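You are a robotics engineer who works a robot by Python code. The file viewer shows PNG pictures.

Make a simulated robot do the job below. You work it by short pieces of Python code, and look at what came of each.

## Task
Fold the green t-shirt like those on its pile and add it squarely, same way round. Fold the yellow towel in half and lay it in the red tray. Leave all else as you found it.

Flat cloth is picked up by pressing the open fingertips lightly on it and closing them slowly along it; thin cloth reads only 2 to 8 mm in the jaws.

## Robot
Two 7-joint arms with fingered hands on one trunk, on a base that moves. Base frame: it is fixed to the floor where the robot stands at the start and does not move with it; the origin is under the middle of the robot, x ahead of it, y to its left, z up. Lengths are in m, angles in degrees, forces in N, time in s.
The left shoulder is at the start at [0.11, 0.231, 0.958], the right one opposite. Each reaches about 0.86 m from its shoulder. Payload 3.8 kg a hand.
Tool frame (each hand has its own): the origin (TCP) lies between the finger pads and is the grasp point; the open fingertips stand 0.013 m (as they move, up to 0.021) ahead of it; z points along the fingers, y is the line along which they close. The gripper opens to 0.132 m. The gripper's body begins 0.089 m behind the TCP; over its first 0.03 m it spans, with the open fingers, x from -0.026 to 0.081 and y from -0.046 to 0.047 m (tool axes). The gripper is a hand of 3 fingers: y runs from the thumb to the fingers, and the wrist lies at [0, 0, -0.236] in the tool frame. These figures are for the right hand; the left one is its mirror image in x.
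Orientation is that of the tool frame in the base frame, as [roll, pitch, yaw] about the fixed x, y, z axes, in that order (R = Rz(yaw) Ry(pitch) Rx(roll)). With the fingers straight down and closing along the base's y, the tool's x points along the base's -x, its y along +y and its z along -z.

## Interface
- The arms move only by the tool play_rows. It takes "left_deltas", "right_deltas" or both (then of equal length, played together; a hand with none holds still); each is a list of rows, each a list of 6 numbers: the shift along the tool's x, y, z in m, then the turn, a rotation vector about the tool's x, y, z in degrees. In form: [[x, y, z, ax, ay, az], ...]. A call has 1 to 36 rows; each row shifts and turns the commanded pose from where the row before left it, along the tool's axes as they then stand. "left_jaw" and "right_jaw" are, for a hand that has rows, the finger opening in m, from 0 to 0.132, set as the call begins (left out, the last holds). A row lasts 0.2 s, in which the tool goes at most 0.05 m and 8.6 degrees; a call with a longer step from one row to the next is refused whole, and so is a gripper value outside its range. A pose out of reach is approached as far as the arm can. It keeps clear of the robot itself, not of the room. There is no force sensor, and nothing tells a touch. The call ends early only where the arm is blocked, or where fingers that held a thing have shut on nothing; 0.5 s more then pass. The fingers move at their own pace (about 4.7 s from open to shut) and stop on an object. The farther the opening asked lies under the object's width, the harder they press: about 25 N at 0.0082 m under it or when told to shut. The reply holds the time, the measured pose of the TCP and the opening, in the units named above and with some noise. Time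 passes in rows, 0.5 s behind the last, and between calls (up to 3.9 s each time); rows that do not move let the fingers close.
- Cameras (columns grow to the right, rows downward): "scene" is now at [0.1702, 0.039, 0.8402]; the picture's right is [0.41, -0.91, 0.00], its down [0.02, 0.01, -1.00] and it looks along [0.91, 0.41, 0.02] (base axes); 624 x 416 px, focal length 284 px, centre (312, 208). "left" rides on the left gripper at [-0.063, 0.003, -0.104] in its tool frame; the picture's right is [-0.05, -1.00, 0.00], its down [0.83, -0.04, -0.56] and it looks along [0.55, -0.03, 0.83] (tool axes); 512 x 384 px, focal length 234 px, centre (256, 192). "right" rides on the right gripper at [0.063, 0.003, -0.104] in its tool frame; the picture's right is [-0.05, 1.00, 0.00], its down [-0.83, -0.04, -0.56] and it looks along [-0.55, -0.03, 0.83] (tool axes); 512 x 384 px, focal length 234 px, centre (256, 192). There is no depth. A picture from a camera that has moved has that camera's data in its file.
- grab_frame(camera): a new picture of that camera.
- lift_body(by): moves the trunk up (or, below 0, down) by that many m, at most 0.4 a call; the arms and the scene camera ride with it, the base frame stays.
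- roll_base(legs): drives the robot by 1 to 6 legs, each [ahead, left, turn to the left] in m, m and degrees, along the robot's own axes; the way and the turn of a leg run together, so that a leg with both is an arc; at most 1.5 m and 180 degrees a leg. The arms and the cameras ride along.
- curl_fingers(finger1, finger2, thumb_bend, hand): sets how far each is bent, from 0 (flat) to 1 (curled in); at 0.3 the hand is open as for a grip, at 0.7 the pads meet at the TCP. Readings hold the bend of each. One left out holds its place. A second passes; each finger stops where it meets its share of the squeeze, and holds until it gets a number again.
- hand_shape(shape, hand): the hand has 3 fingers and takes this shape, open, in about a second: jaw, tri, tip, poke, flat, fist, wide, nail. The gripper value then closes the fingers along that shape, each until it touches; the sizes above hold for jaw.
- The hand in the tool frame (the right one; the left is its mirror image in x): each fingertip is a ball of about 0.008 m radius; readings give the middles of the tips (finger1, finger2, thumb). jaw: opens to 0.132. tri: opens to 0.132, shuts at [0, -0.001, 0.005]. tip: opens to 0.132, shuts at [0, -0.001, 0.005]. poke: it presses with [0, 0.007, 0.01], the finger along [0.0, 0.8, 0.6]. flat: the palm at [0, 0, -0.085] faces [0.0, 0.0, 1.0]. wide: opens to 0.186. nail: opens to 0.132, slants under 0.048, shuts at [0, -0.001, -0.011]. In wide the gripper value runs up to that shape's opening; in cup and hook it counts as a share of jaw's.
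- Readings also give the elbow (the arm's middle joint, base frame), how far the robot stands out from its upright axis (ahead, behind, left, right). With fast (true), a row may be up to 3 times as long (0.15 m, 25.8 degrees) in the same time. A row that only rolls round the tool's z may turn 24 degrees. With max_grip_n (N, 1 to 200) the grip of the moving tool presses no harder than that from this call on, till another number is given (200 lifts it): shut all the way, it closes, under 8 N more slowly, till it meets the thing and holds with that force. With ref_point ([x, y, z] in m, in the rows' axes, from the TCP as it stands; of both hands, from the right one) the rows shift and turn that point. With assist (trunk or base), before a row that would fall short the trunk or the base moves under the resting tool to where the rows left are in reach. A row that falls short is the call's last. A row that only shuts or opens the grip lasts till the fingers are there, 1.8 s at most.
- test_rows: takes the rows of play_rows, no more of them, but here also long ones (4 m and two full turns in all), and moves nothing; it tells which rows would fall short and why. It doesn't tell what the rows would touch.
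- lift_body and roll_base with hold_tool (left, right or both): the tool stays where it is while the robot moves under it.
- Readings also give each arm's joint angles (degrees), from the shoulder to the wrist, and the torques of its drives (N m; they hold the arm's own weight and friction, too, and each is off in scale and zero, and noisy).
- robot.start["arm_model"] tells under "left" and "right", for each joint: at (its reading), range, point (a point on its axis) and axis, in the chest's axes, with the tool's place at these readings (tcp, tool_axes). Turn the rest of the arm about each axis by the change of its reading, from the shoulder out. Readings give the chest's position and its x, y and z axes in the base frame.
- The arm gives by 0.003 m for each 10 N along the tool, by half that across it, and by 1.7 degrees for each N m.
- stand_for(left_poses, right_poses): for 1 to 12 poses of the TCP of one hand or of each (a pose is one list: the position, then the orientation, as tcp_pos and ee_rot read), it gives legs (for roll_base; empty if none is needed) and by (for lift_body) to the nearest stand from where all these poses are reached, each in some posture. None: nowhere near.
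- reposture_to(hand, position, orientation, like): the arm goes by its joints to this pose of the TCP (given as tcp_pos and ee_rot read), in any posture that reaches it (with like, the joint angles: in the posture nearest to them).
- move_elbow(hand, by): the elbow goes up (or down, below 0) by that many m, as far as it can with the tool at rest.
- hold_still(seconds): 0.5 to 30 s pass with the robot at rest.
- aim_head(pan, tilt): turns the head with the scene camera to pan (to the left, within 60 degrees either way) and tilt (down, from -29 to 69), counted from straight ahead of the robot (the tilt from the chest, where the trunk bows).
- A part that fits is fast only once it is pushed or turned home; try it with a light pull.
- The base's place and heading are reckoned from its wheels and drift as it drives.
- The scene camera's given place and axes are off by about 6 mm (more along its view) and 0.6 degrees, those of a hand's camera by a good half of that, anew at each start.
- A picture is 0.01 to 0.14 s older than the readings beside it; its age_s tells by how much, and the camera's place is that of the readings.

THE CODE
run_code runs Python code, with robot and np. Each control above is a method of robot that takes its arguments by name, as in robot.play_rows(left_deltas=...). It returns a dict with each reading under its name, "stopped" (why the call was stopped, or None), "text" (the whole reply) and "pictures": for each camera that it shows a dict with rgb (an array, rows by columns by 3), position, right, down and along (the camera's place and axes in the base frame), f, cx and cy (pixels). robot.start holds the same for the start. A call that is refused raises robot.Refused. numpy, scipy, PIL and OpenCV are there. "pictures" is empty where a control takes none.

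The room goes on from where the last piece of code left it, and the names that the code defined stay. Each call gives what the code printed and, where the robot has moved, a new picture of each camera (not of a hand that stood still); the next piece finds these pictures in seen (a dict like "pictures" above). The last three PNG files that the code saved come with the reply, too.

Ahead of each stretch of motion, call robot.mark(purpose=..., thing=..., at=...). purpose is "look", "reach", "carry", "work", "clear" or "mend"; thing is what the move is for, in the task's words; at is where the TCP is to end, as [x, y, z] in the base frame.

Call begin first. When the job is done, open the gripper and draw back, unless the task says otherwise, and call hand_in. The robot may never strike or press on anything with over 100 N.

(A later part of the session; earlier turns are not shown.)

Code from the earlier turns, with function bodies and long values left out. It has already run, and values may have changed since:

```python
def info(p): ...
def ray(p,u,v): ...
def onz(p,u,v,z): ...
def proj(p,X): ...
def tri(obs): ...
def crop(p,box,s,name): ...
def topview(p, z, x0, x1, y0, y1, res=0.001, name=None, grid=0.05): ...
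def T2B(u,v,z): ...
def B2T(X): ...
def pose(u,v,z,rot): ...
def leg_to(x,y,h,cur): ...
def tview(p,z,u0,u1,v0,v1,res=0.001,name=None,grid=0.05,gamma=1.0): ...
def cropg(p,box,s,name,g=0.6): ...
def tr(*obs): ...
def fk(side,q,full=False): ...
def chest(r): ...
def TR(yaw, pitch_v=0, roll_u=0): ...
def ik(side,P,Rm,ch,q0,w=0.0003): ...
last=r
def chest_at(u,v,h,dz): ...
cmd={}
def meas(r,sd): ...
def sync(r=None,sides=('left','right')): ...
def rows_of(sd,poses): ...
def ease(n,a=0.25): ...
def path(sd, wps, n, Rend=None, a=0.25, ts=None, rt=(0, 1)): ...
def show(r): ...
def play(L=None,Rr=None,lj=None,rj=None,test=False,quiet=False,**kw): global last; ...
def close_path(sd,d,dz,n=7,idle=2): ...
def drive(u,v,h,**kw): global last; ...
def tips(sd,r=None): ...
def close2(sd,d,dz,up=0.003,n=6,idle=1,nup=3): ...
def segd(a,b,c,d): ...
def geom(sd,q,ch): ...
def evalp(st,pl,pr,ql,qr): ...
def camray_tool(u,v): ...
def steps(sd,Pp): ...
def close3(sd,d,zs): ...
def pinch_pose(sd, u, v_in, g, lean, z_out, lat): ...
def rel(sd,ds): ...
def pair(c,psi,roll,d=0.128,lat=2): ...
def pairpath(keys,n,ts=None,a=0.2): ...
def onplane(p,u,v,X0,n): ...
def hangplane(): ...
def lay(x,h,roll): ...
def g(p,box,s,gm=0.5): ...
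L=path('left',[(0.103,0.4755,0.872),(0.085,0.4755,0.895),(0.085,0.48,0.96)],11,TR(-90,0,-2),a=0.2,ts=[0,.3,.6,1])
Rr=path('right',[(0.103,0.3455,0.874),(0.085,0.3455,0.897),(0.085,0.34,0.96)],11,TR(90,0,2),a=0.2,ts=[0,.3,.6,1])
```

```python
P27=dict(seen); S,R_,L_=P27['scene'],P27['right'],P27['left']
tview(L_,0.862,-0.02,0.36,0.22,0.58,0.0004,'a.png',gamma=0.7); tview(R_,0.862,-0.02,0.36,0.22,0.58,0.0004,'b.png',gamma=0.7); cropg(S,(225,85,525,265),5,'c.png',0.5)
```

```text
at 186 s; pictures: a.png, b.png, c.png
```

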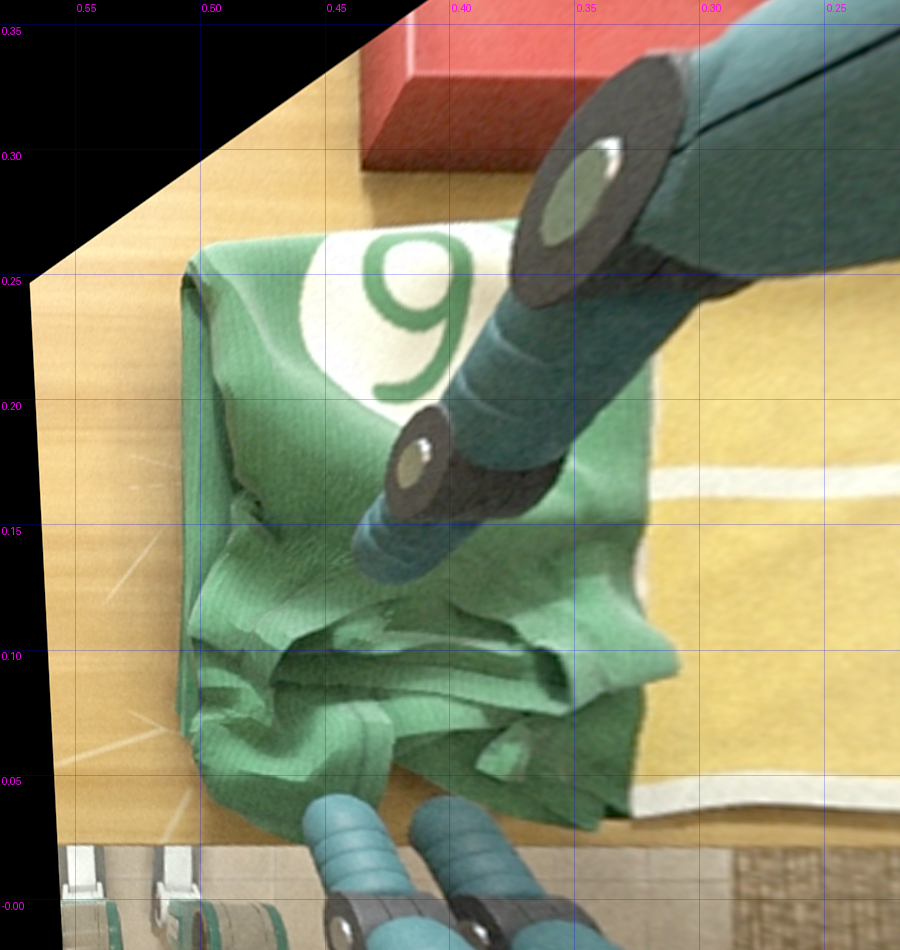

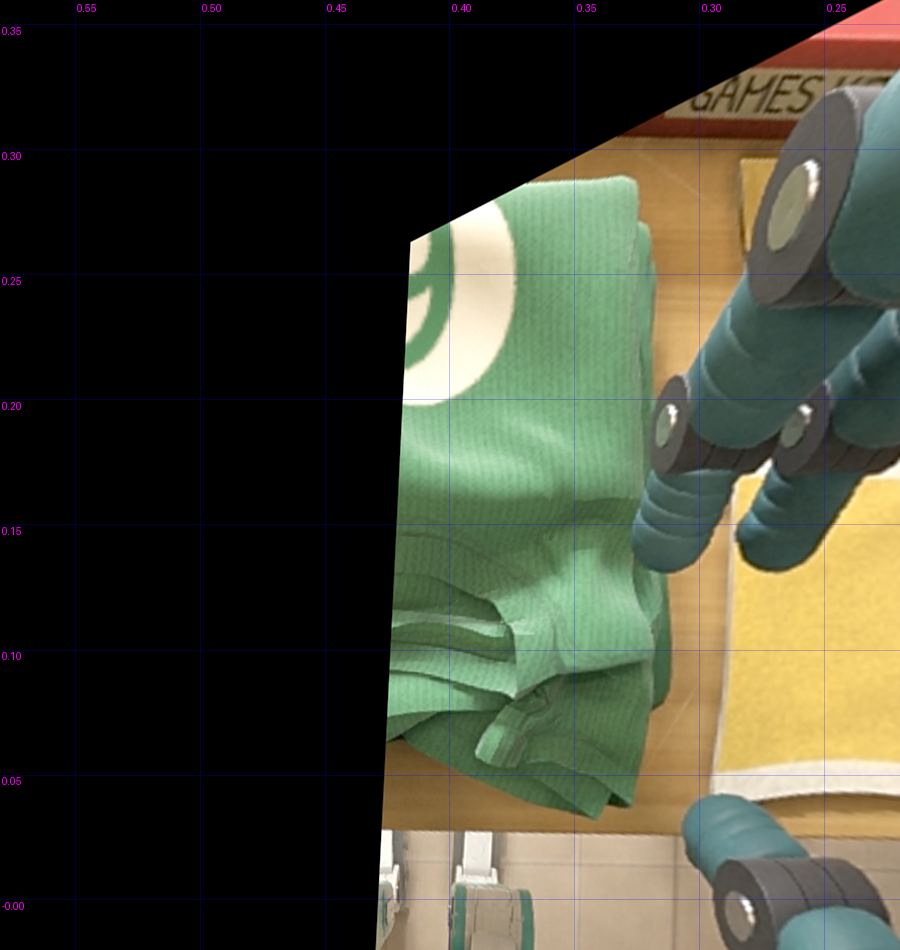

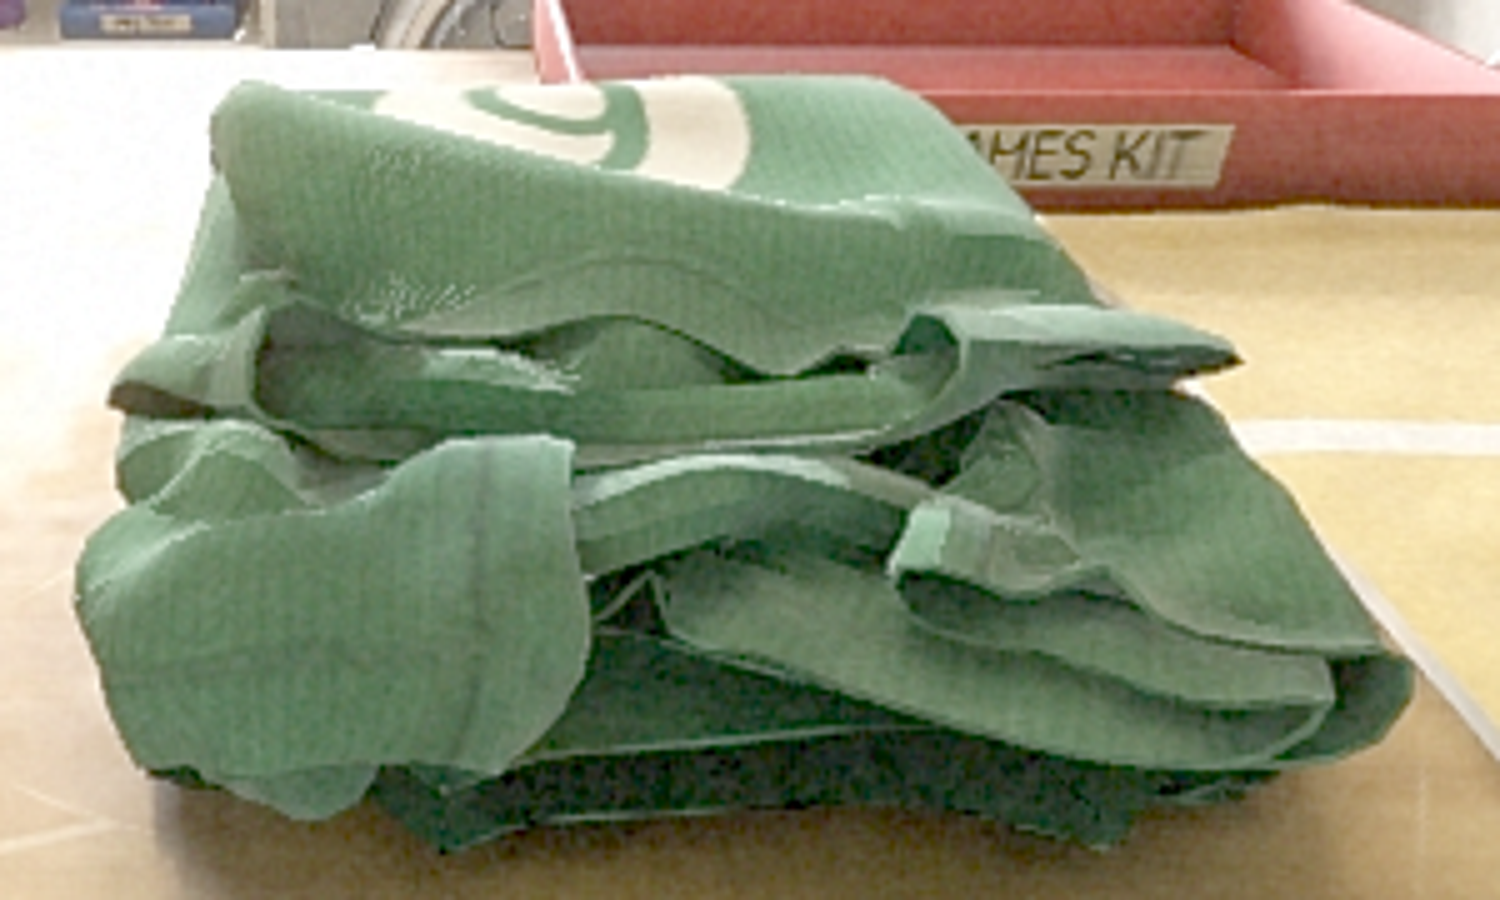

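```python
cropg(L_,(180,75,360,260),7,'a.png',0.6); cropg(R_,(190,0,370,165),7,'b.png',0.6)
```

```text
at 186 s; pictures: a.png, b.png
```

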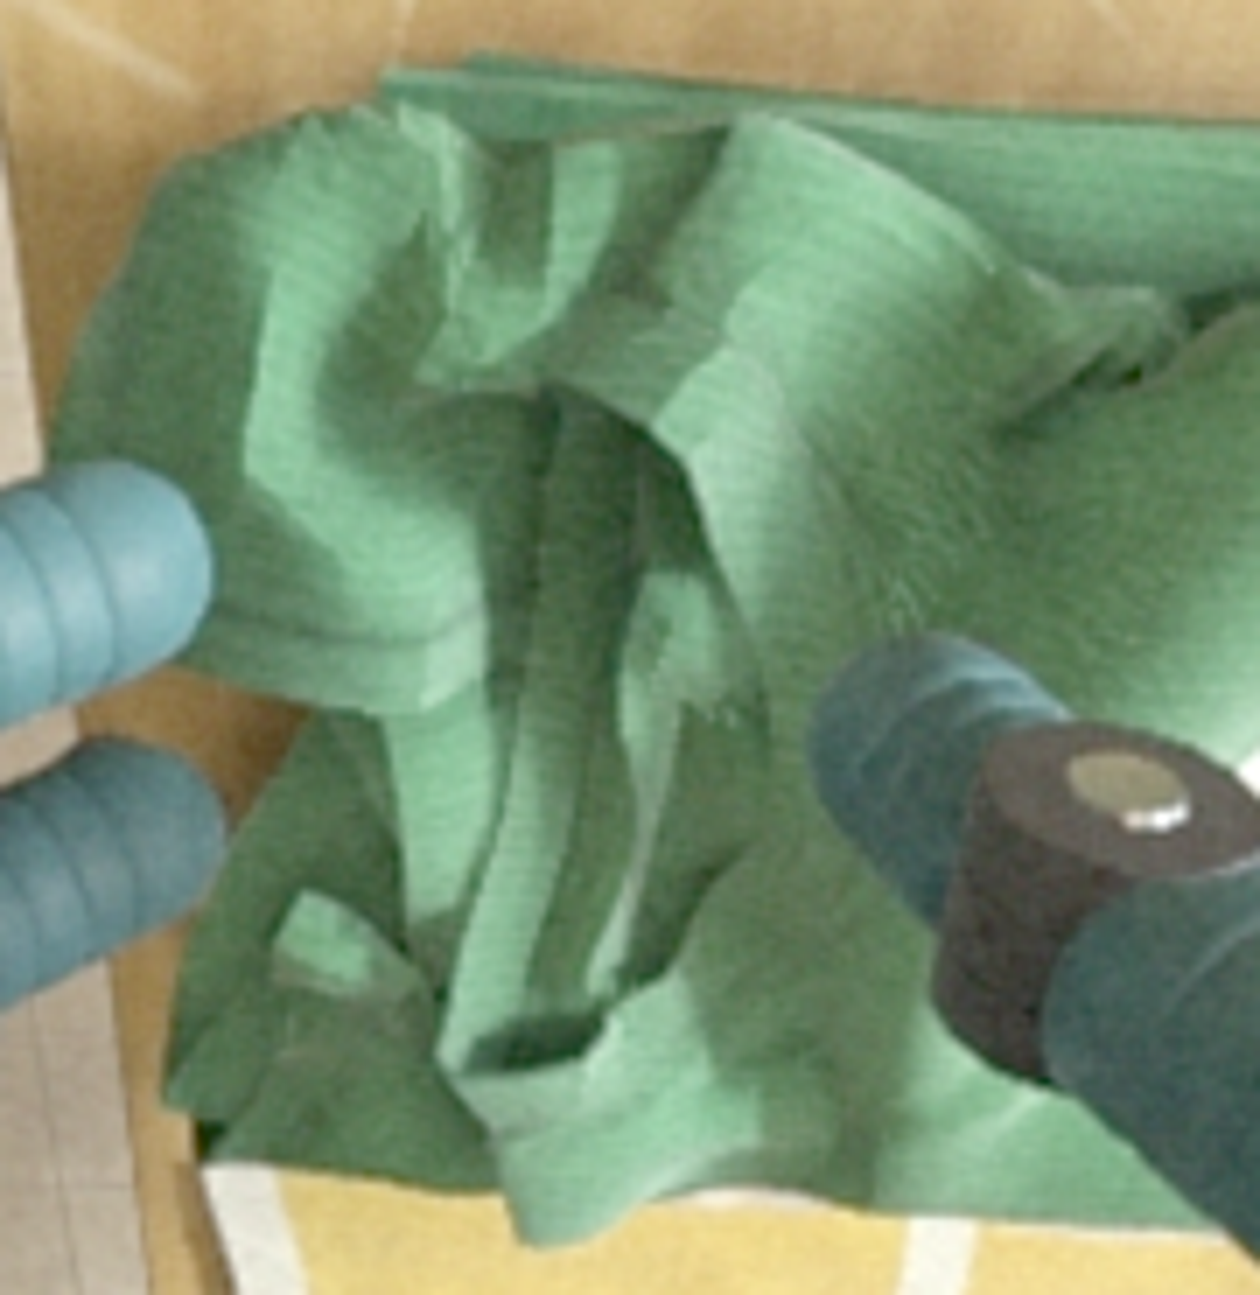

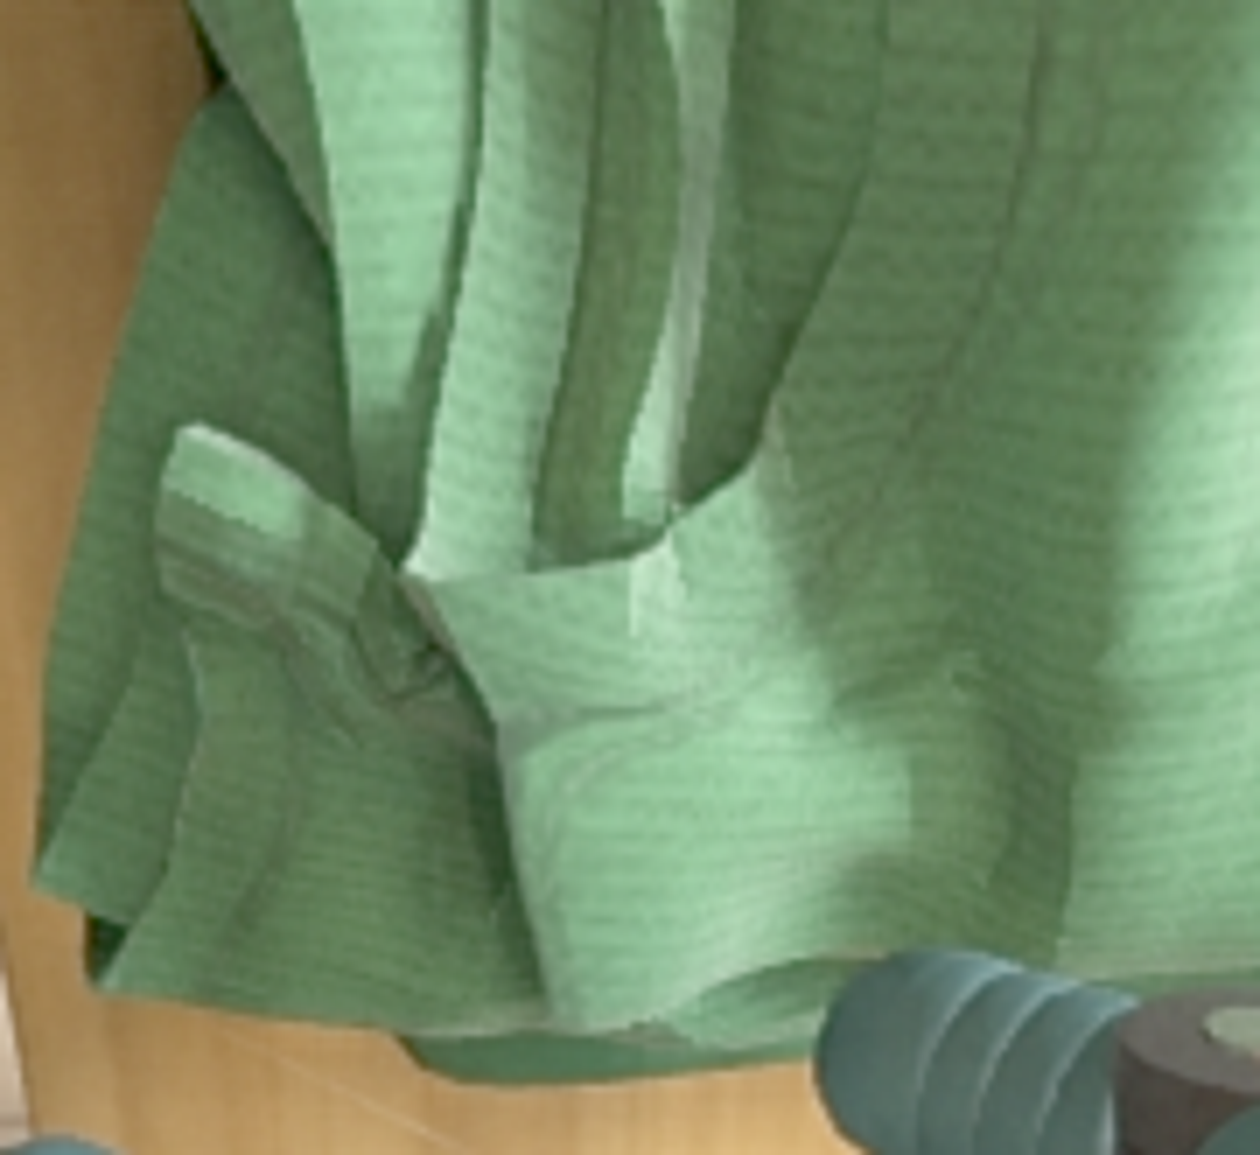

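```python
sc=lambda x,y:(S,225+x/5,85+y/5); lc=lambda x,y:(L_,180+x/7,75+y/7); rc=lambda x,y:(R_,190+x/7,y/7)
print('shL corner',tr(sc(112,402),lc(735,122)))
print('collar tipL',tr(sc(258,415),lc(420,378)))
print('collar topL',tr(sc(265,310),lc(660,430)))
print('lump L',tr(sc(230,440),lc(445,230)), tr(sc(130,425),lc(590,145)))
print('flap top',tr(sc(572,440),lc(430,705)))
print('shR corner',tr(sc(1243,358),lc(535,1243),rc(555,1025)))
print('collar tipR',tr(sc(930,415),lc(440,1055),rc(405,570)))
print('flapR',tr(sc(915,512),lc(305,895),rc(185,428)))
ql=np.array(last['left_joint angles']); qr=np.array(last['right_joint angles'])
for dz in (-0.062,0):
  print(dz)
  for c_,ro in [((0.16,0.41,1.15),15),((0.12,0.41,1.31),30),((0.06,0.41,1.31),30),((0.2,0.41,1.25),25),((0.33,0.41,1.08),15)]:
    a,b=pair(c_,-90,ro,0.135); evalp((-0.303,0.454,0,dz),(B2T(a[0]),a[1]),(B2T(b[0]),b[1]),ql,qr)
```

```text
shL corner (array([0.1062, 0.5031, 0.8604]), [array([-0.9,  0.4]), array([0.2, 1. ])])
collar tipL (array([0.0714, 0.4755, 0.8752]), [array([-2.2,  1.1]), array([0.5, 2.1])])
collar topL (array([0.0988, 0.4747, 0.88  ]), [array([ 0.5, -0.3]), array([-0.1, -0.6])])
lump L (array([0.075 , 0.4852, 0.8674]), [array([-8.8,  3.4]), array([2.1, 8.5])]) (array([0.0902, 0.4987, 0.8637]), [array([-3.2,  1.2]), array([0.9, 3.3])])
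flap top (array([0.0725, 0.43  , 0.8712]), [array([-0.1,  0.1]), array([0. , 0.1])])
shR corner (array([0.0943, 0.3246, 0.8738]), [array([ 0.9, -0.4]), array([ 1.8, -0.3]), array([-2.4, -0.1])])
collar tipR (array([0.078 , 0.3755, 0.8755]), [array([ 4.1, -4.1]), array([ 2.9, -4.2]), array([-4.5,  1.3])])
flapR (array([0.0562, 0.3891, 0.867 ]), [array([-5.9,  2.7]), array([2.2, 3. ]), array([-3.3,  1.6])])
-0.062
  L [138.  50. -73.  97. -72.  97.  80.] 0.0  R [ 131.   64.  -66.  105.  107. -101.   75.] 0.0 arms 0.14 head 0.37 0.39 torso 0.40 0.42
  L [156.  50. -69.  89. -73. 107.  78.] 0.0  R [ 150.   62.  -62.   97.  107. -112.   74.] 0.0 arms 0.14 head 0.45 0.46 torso 0.42 0.43
  L [159.  51. -65.  96. -67. 109.  87.] 0.0  R [ 153.   64.  -58.  104.  115. -114.   83.] 0.0 arms 0.14 head 0.41 0.42 torso 0.37 0.38
  L [147.  48. -73.  82. -77. 101.  70.] 0.0  R [ 141.   60.  -66.   91.  102. -105.   66.] 0.0 arms 0.14 head 0.46 0.47 torso 0.45 0.48
  L [130.  37. -81.  61. -82.  89.  53.] 0.0  R [125.  50. -76.  71.  95. -91.  50.] 0.0 arms 0.14 head 0.45 0.48 torso 0.43 0.47
0
  L [121.  47. -80.  97. -76.  86.  77.] 0.0  R [114.  60. -74. 105. 102. -90.  71.] 0.0 arms 0.14 head 0.34 0.36 torso 0.42 0.44
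  L [138.  50. -74.  96. -75.  96.  79.] 0.0  R [ 131.   63.  -67.  104.  104. -100.   74.] 0.0 arms 0.14 head 0.38 0.40 torso 0.42 0.43
  L [141.  52. -71. 105. -70.  97.  88.] 0.0  R [ 134.   66.  -64.  113.  110. -101.   82.] 0.0 arms 0.14 head 0.34 0.36 torso 0.36 0.38
  L [129.  45. -78.  85. -79.  90.  70.] 0.0  R [123.  58. -72.  94.  99. -93.  65.] 0.0 arms 0.14 head 0.42 0.43 torso 0.44 0.47
  L [112.  28. -85.  51. -81.  81.  47.] 0.0  R [108.  41. -80.  62.  95. -82.  45.] 0.0 arms 0.14 head 0.38 0.43 torso 0.41 0.45
at 186 s; pictures: none, as the robot has not moved
```

```python
robot.mark(purpose="mend", thing="folded green t-shirt, take the shoulders to drape it anew", at=list(T2B(0.10,0.345,0.877)))
L=path('left',[(0.094,0.484,0.8795)],6,TR(-90,4,-1),a=0.4); Rr=path('right',[(0.101,0.346,0.877)],6,TR(90,0,1),a=0.4)
r=play(L,Rr,quiet=True); print(tips('left'));print(tips('right'))
```

```text
[[0.0641 0.4964 0.8757]
 [0.0647 0.4721 0.8756]
 [0.1241 0.4845 0.8716]]
[[0.1314 0.3583 0.8721]
 [0.1312 0.3334 0.8726]
 [0.0676 0.346  0.8732]]
at 188 s; pictures: scene, right, left
```

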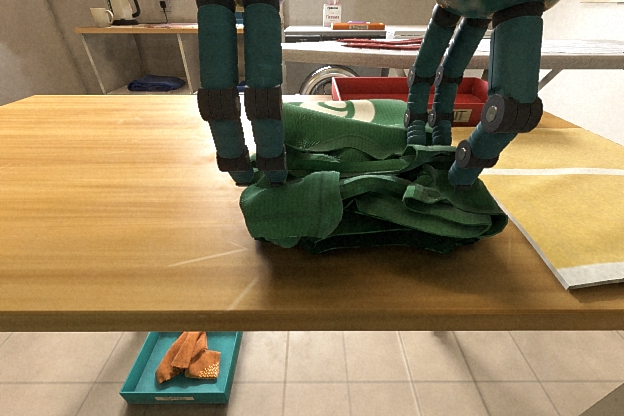

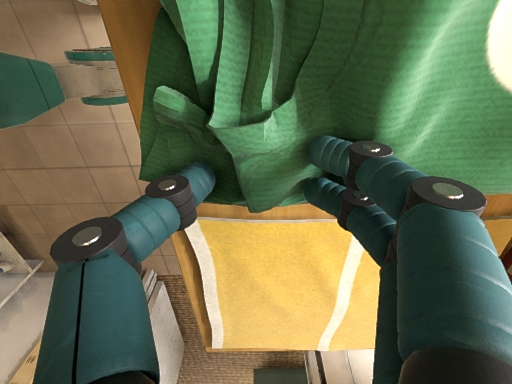

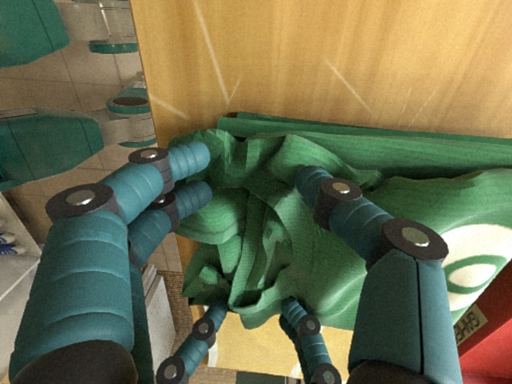

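```python
dl=[(0.002,0,0),(0.004,0,0),(0.007,0,0),(0.010,0,-0.001),(0.013,0,-0.003),(0.015,0,-0.005),(0.016,0,-0.006),(0.016,0,-0.006),(0.016,0,-0.006),(0.016,0,-0.006)]
dr=[(0.002,0,-0.001),(0.004,0,-0.002),(0.007,0,-0.003),(0.010,0,-0.003),(0.012,0,-0.003),(0.014,0,-0.003),(0.015,0,-0.003),(0.015,0,-0.003),(0.015,0,-0.003),(0.015,0,-0.003)]
r=play(rel('left',dl),rel('right',dr),0.0,0.0,quiet=True); print(r['left_fingertips'],r['right_fingertips'])
L=path('left',[(0.122,0.482,0.925)],5,TR(-90,-4,-2),a=0.35); Rr=path('right',[(0.124,0.346,0.925)],5,TR(90,-4,2),a=0.35)
r=play(L,Rr)
```

```text
[[-0.013, 0.0025, 0.0065], [0.0121, 0.0067, 0.0068], [0.0004, -0.0055, 0.0061]] [[0.0128, 0.0061, 0.0071], [-0.0123, 0.0079, 0.0065], [-0.0003, -0.0091, 0.0054]]
t 192.2 stopped None base [0.3171, 0.5509, -10.2] chest [0.3467, 0.5439, 1.1186]
left T [0.1223 0.4829 0.9245] err mm [ 0.3  0.9 -0.5] rot err [ 0.3 -0.1 -0. ] gap 0.0 tips [[-0.0124, 0.0011, 0.0055], [0.0116, 0.0054, 0.0059], [0.0004, -0.0011, 0.0043]] 
   q [117.3, 49.7, -82.7, 114.7, -84.2, 79.7, 90.4] tq [15.11, 4.16, 6.11, -0.62, -0.11, -0.04, 0.12]
right T [0.1236 0.3458 0.925 ] err mm [-0.4 -0.2  0. ] rot err [-0.1  0.   0.2] gap 0.0 tips [[0.0128, 0.0061, 0.0071], [-0.0128, 0.0064, 0.006], [0.0009, -0.0076, 0.005]] 
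   q [109.8, 61.4, -76.6, 120.7, 94.3, -83.0, 83.1] tq [12.89, 4.31, 6.11, -0.74, 0.11, -0.05, -0.05]
at 192 s; pictures: scene, right, left
```

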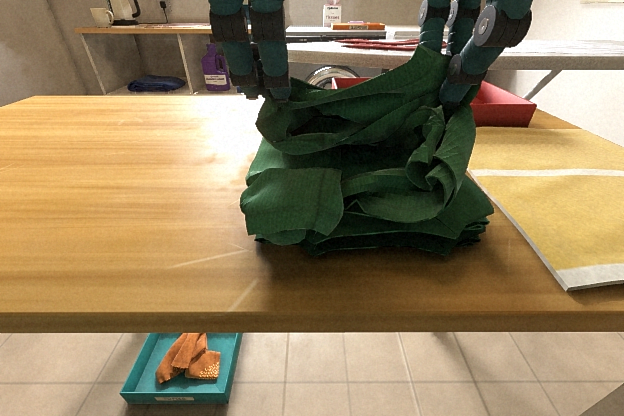

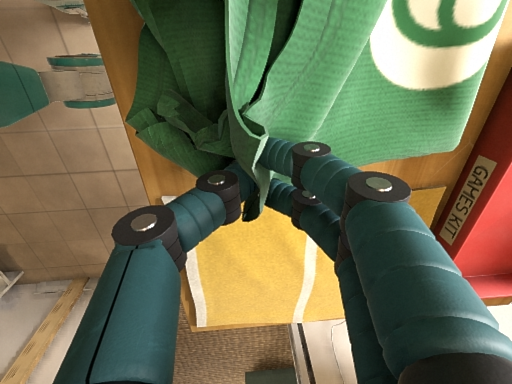

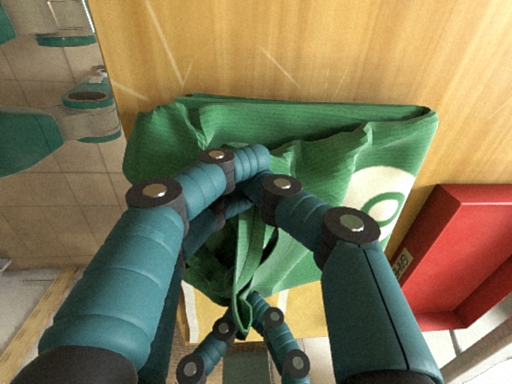

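```python
P28=dict(seen); S,R_,L_=P28['scene'],P28['right'],P28['left']
cropg(R_,(120,40,330,240),6,'a.png',0.5); cropg(L_,(170,110,340,350),5,'b.png',0.5); cropg(S,(225,35,505,235),6,'c.png',0.4)
```

```text
at 192 s; pictures: a.png, b.png, c.png
```

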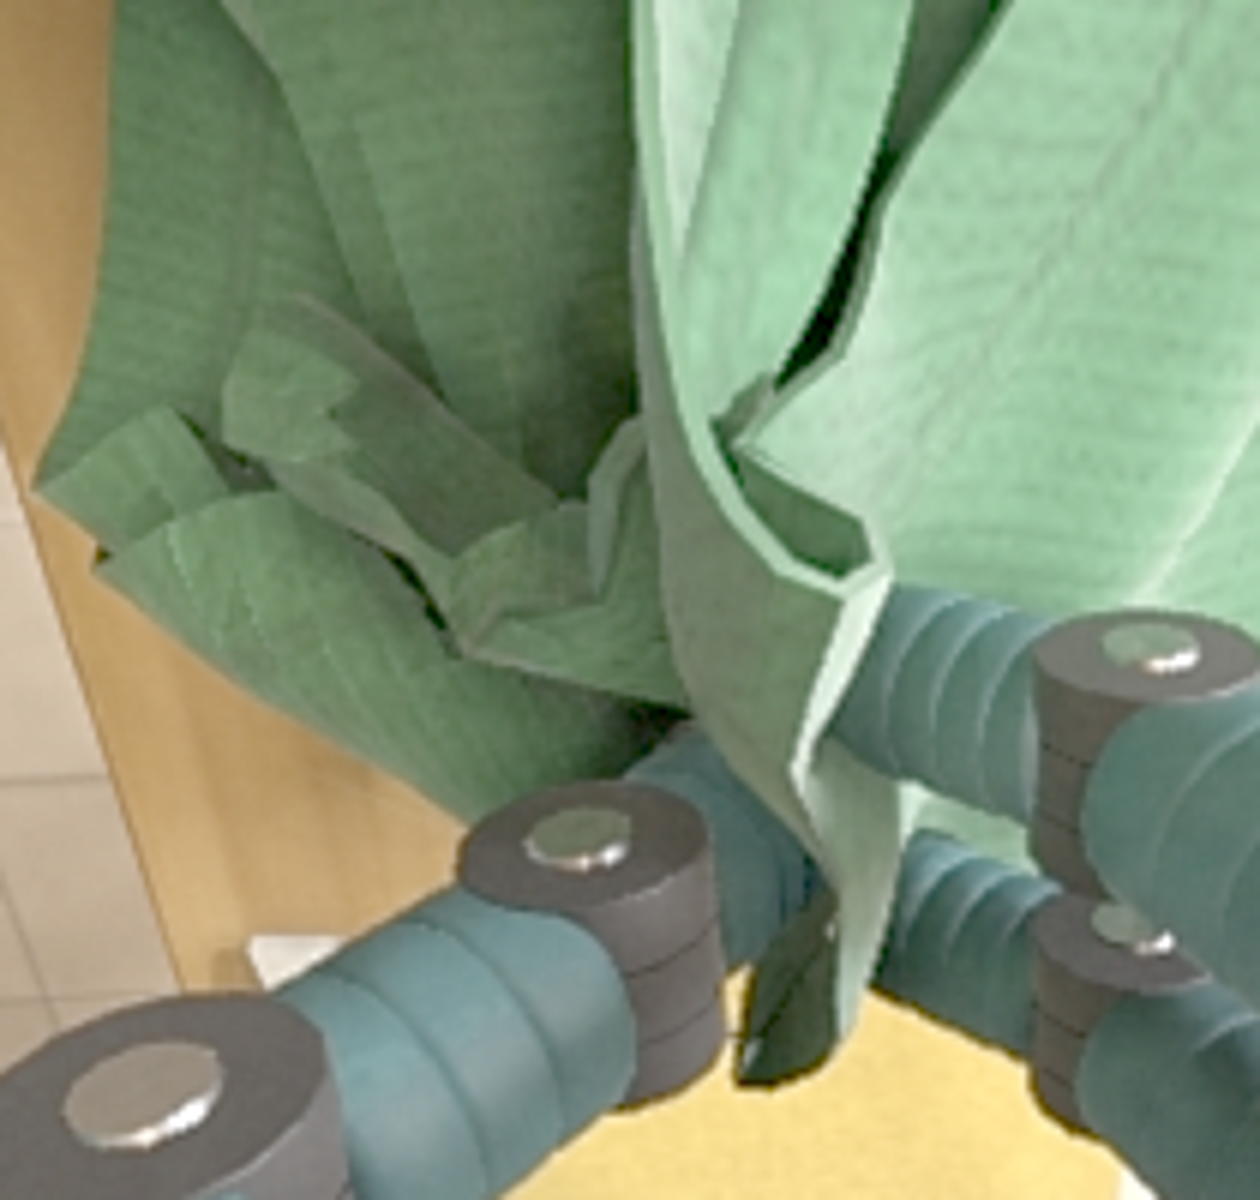

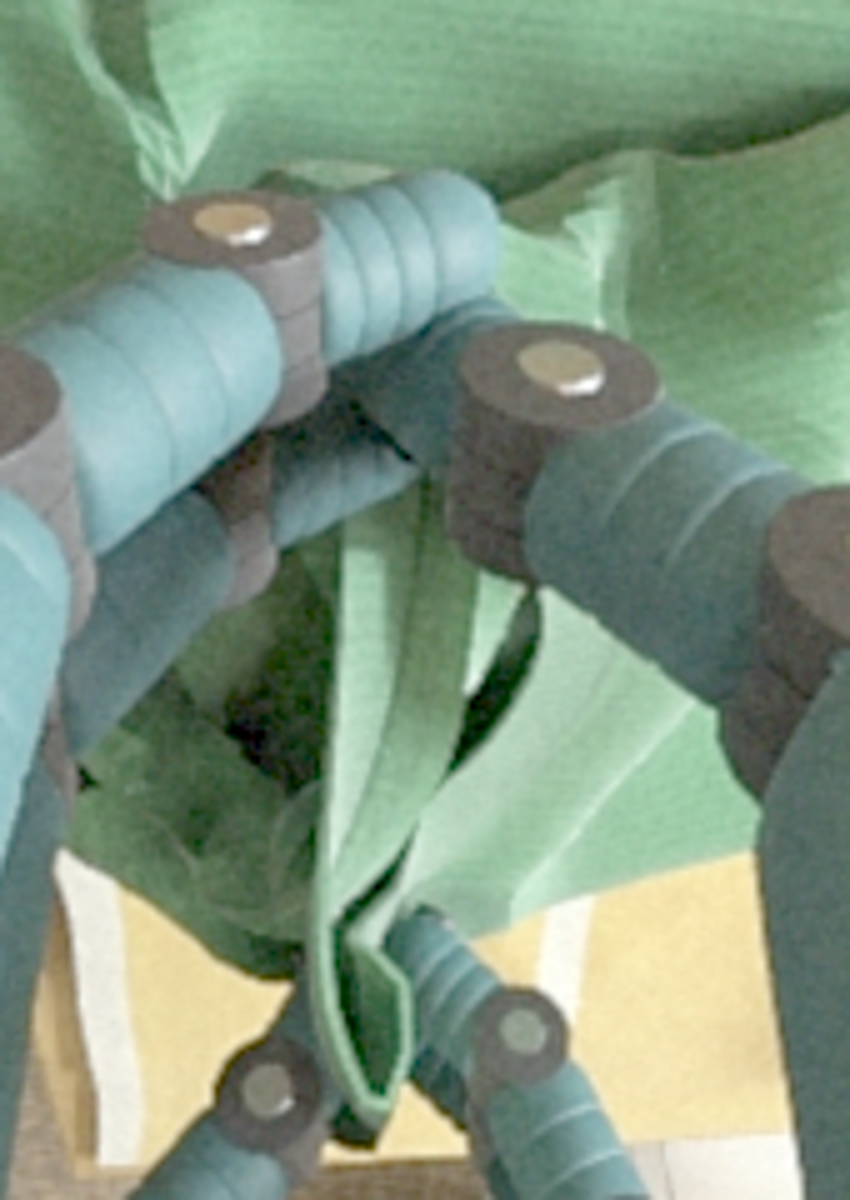

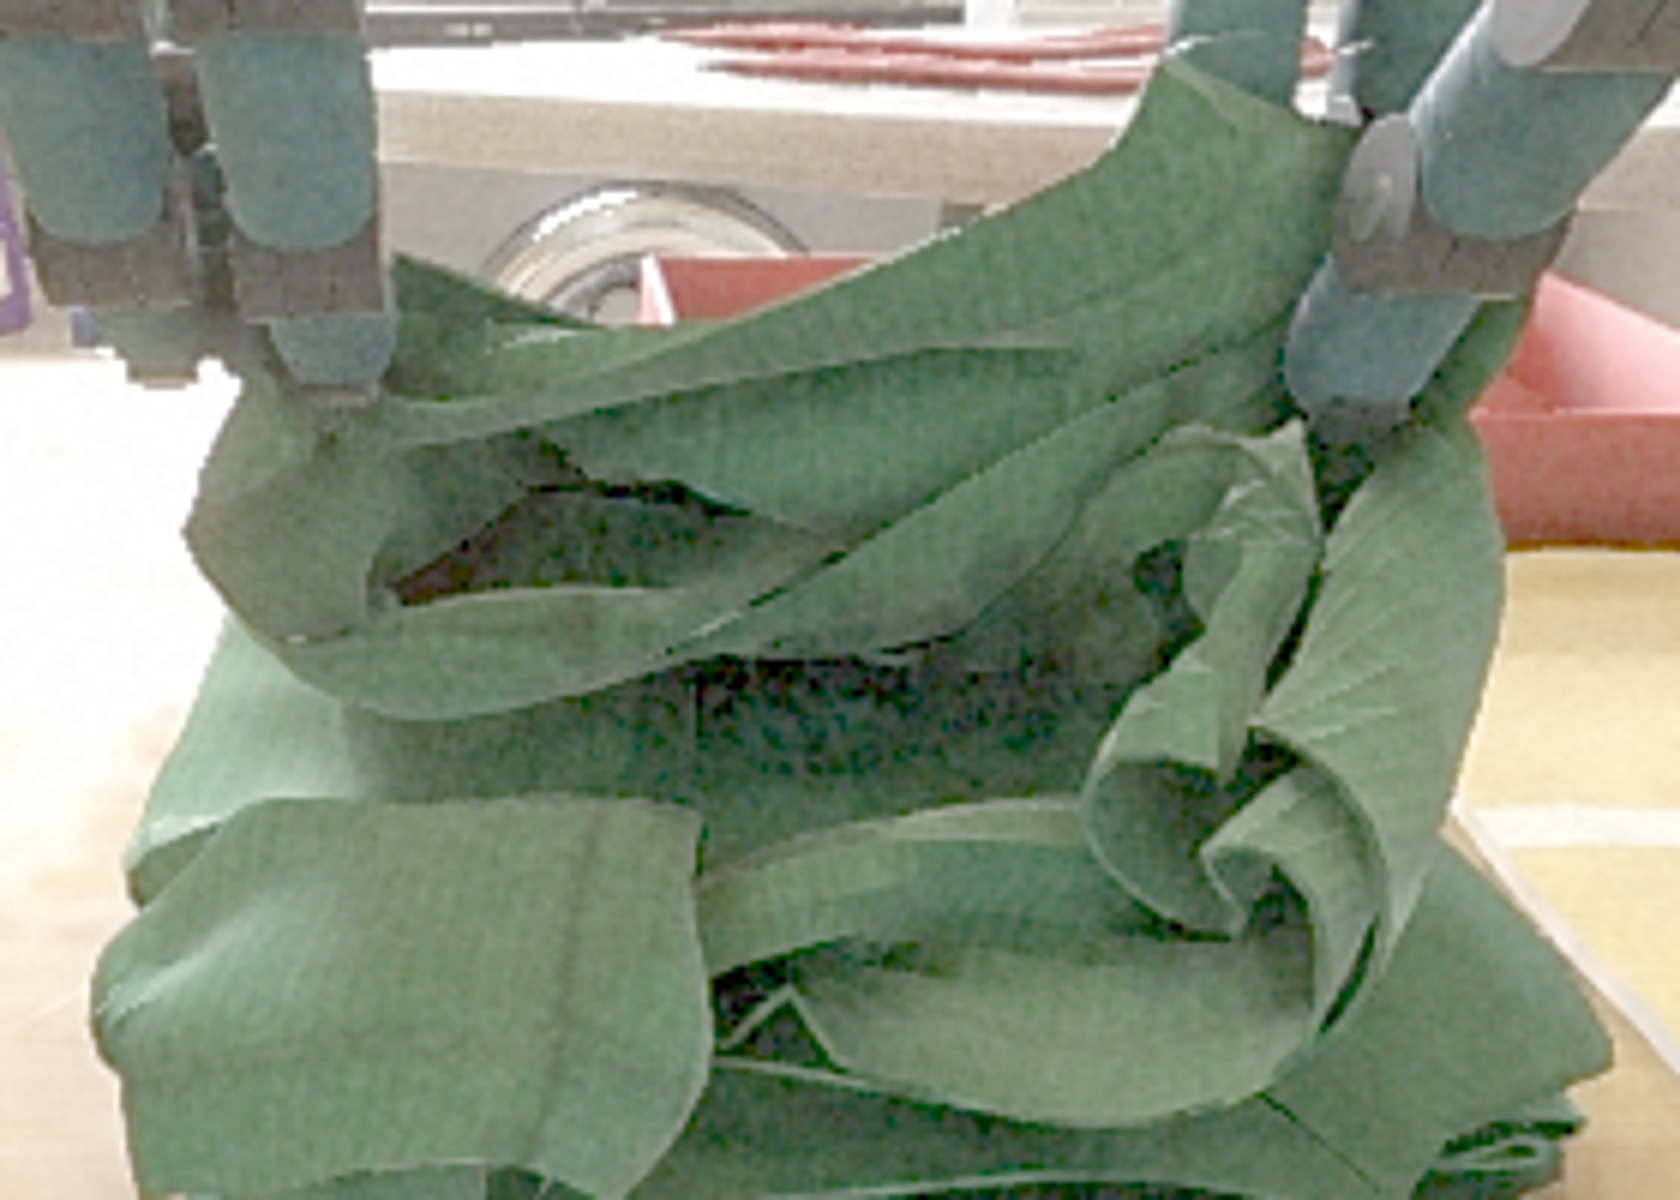

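```python
sc=lambda x,y:(S,225+x/6,35+y/6); rc=lambda x,y:(R_,120+x/6,40+y/6)
print('crumple top',tr(sc(1180,432),rc(630,420)))
print('flap corner',tr(sc(1090,790),rc(300,297)))
print('hem low',tr(sc(1320,1040),rc(35,488)))
print('V',tr(sc(1255,725),rc(245,470)))
print(tips('right'))
```

```text
crumple top (array([0.1097, 0.3725, 0.9065]), [array([-6.9,  0.9]), array([-1.8,  9.6])])
flap corner (array([0.077 , 0.383 , 0.8744]), [array([-2. ,  0.1]), array([-0.2,  2.5])])
hem low (array([0.0404, 0.3652, 0.8637]), [array([ 0.4, -0.1]), array([ 0. , -0.3])])
V (array([0.0707, 0.3687, 0.8854]), [array([-2.8,  0.4]), array([-0.4,  3. ])])
[[0.1301 0.3588 0.9188]
 [0.1305 0.3332 0.919 ]
 [0.1163 0.3468 0.9195]]
at 192 s; pictures: none, as the robot has not moved
```

```python
P29={}
for c in ['scene','left','right']:
    r=robot.grab_frame(camera=c)
    P29[c]=r['pictures'][c]
from PIL import Image
for c in P29:
    im=Image.fromarray(P29[c]['rgb']); im=im.resize((im.width*2,im.height*2),Image.LANCZOS); im.save(f'/tmp/{c}_29.png')
print(r['text'])
```

```text
taken
at 192 s; pictures: scene_29.png, left_29.png, right_29.png
```

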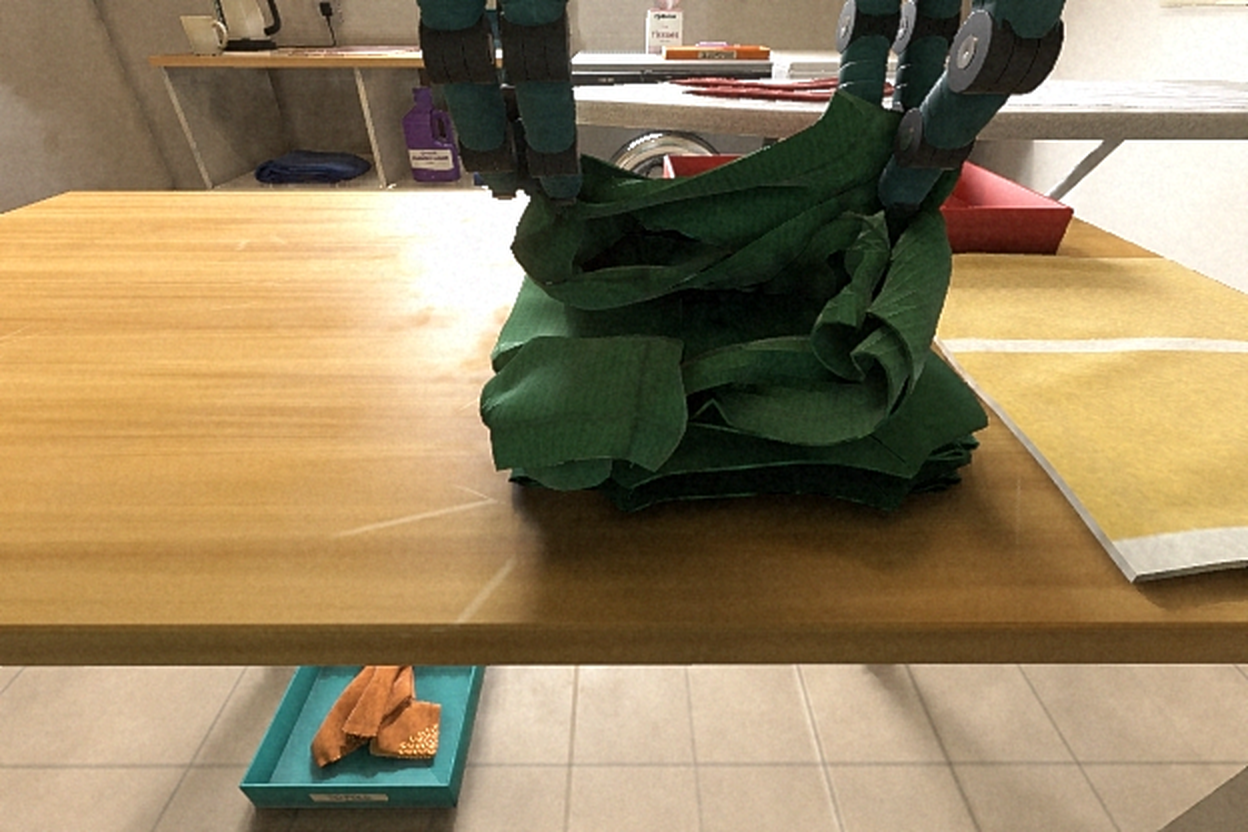

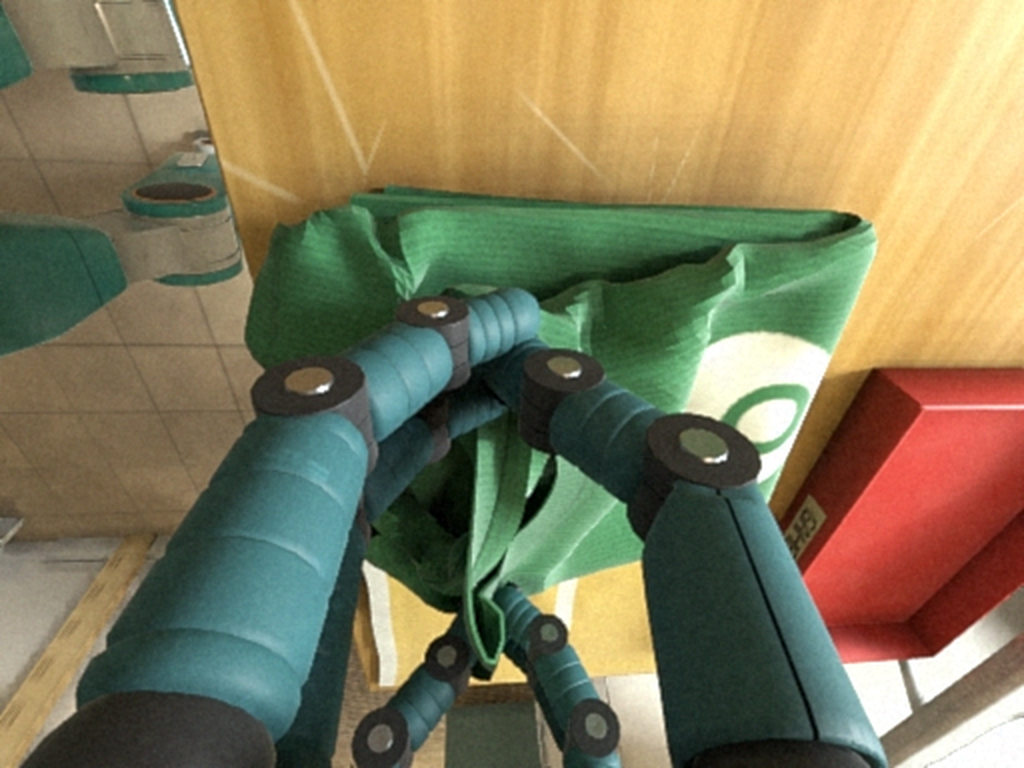

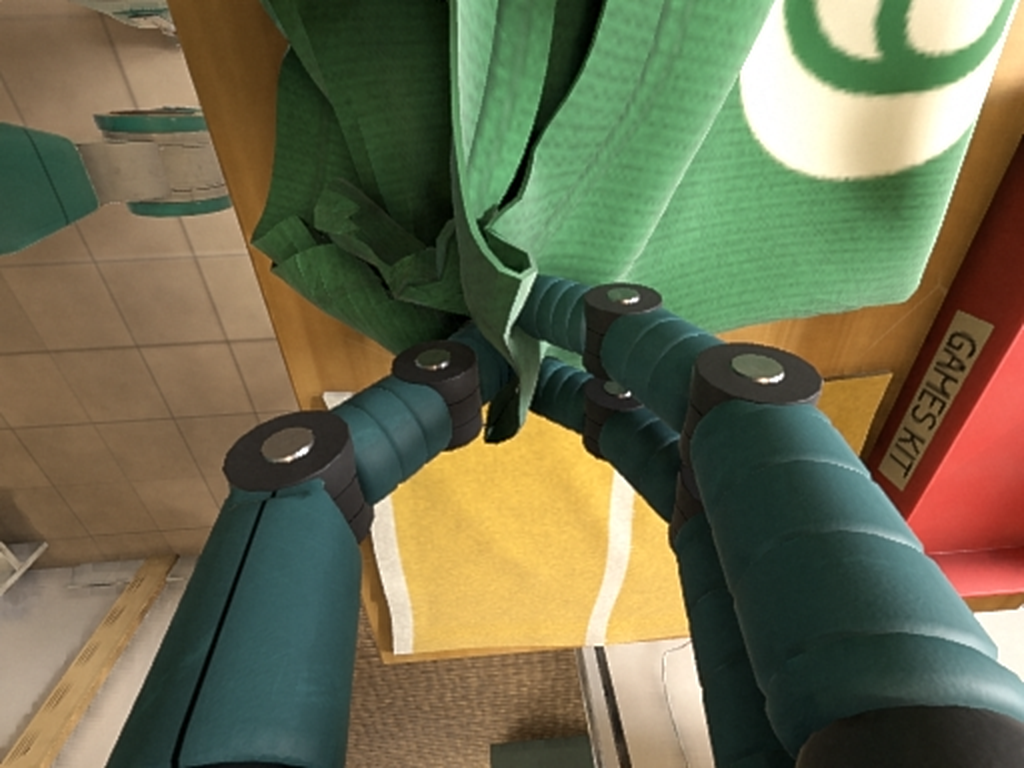

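```python
cropg(P29['scene'],(230,20,510,270),4,'/tmp/a.png',0.5)
cropg(P29['right'],(110,0,330,240),4,'/tmp/b.png',0.6)
cropg(P29['left'],(110,80,330,350),4,'/tmp/c.png',0.6)
print(last['text'])
for sd in ['left','right']:
    print(sd, B2T(cmd[sd][0]), tips(sd))
```

```text
time_s: 192.2
left_tcp_pos: [0.7415, 0.5071, 0.9245]
left_ee_rot: [-175.9, -1.7, -100.0]
left_finger_gap: 0.0
left_shape: jaw
left_bend: [0.73, 0.71, 0.7]
left_fingertips: [[-0.0124, 0.0011, 0.0055], [0.0116, 0.0054, 0.0059], [0.0004, -0.0011, 0.0043]]
left_joint angles: [117.3, 49.7, -82.7, 114.7, -84.2, 79.7, 90.4]
left_joint torques: [15.11, 4.16, 6.11, -0.62, -0.11, -0.04, 0.12]
left_elbow: [0.7461, 0.8129, 1.2001]
right_tcp_pos: [0.7194, 0.3718, 0.925]
right_ee_rot: [176.0, -1.9, 80.5]
right_finger_gap: 0.0
right_shape: jaw
right_bend: [0.7, 0.7, 0.7]
right_fingertips: [[0.0128, 0.0061, 0.0071], [-0.0128, 0.0064, 0.006], [0.0009, -0.0076, 0.005]]
right_joint angles: [109.8, 61.4, -76.6, 120.7, 94.3, -83.0, 83.1]
right_joint torques: [12.89, 4.31, 6.11, -0.74, 0.11, -0.05, -0.05]
right_elbow: [0.5881, 0.0911, 1.18]
left joints allow a turn about the tool's z of: [260.0, -80.0]
right joints allow a turn about the tool's z of: [90.0, -250.0]
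trunk travel left (down, up): [-0.415, 0.066]
robot x, y, heading: [0.3171, 0.5509, -10.2]
stands out: [0.47, 0.28, 0.4, 0.47]
chest position: [0.3467, 0.5439, 1.1186]
chest axes: [[0.9158, -0.1657, -0.3658], [0.1781, 0.984, 0.0001], [0.36, -0.0652, 0.9307]]
head pan, tilt: [0.0, 35.0]
left [0.122 0.482 0.925] [[0.1216 0.4951 0.9186]
 [0.1173 0.4711 0.9186]
 [0.1237 0.4823 0.9203]]
right [0.124 0.346 0.925] [[0.1301 0.3588 0.9188]
 [0.1305 0.3332 0.919 ]
 [0.1163 0.3468 0.9195]]
at 192 s; pictures: a.png, b.png, c.png
```

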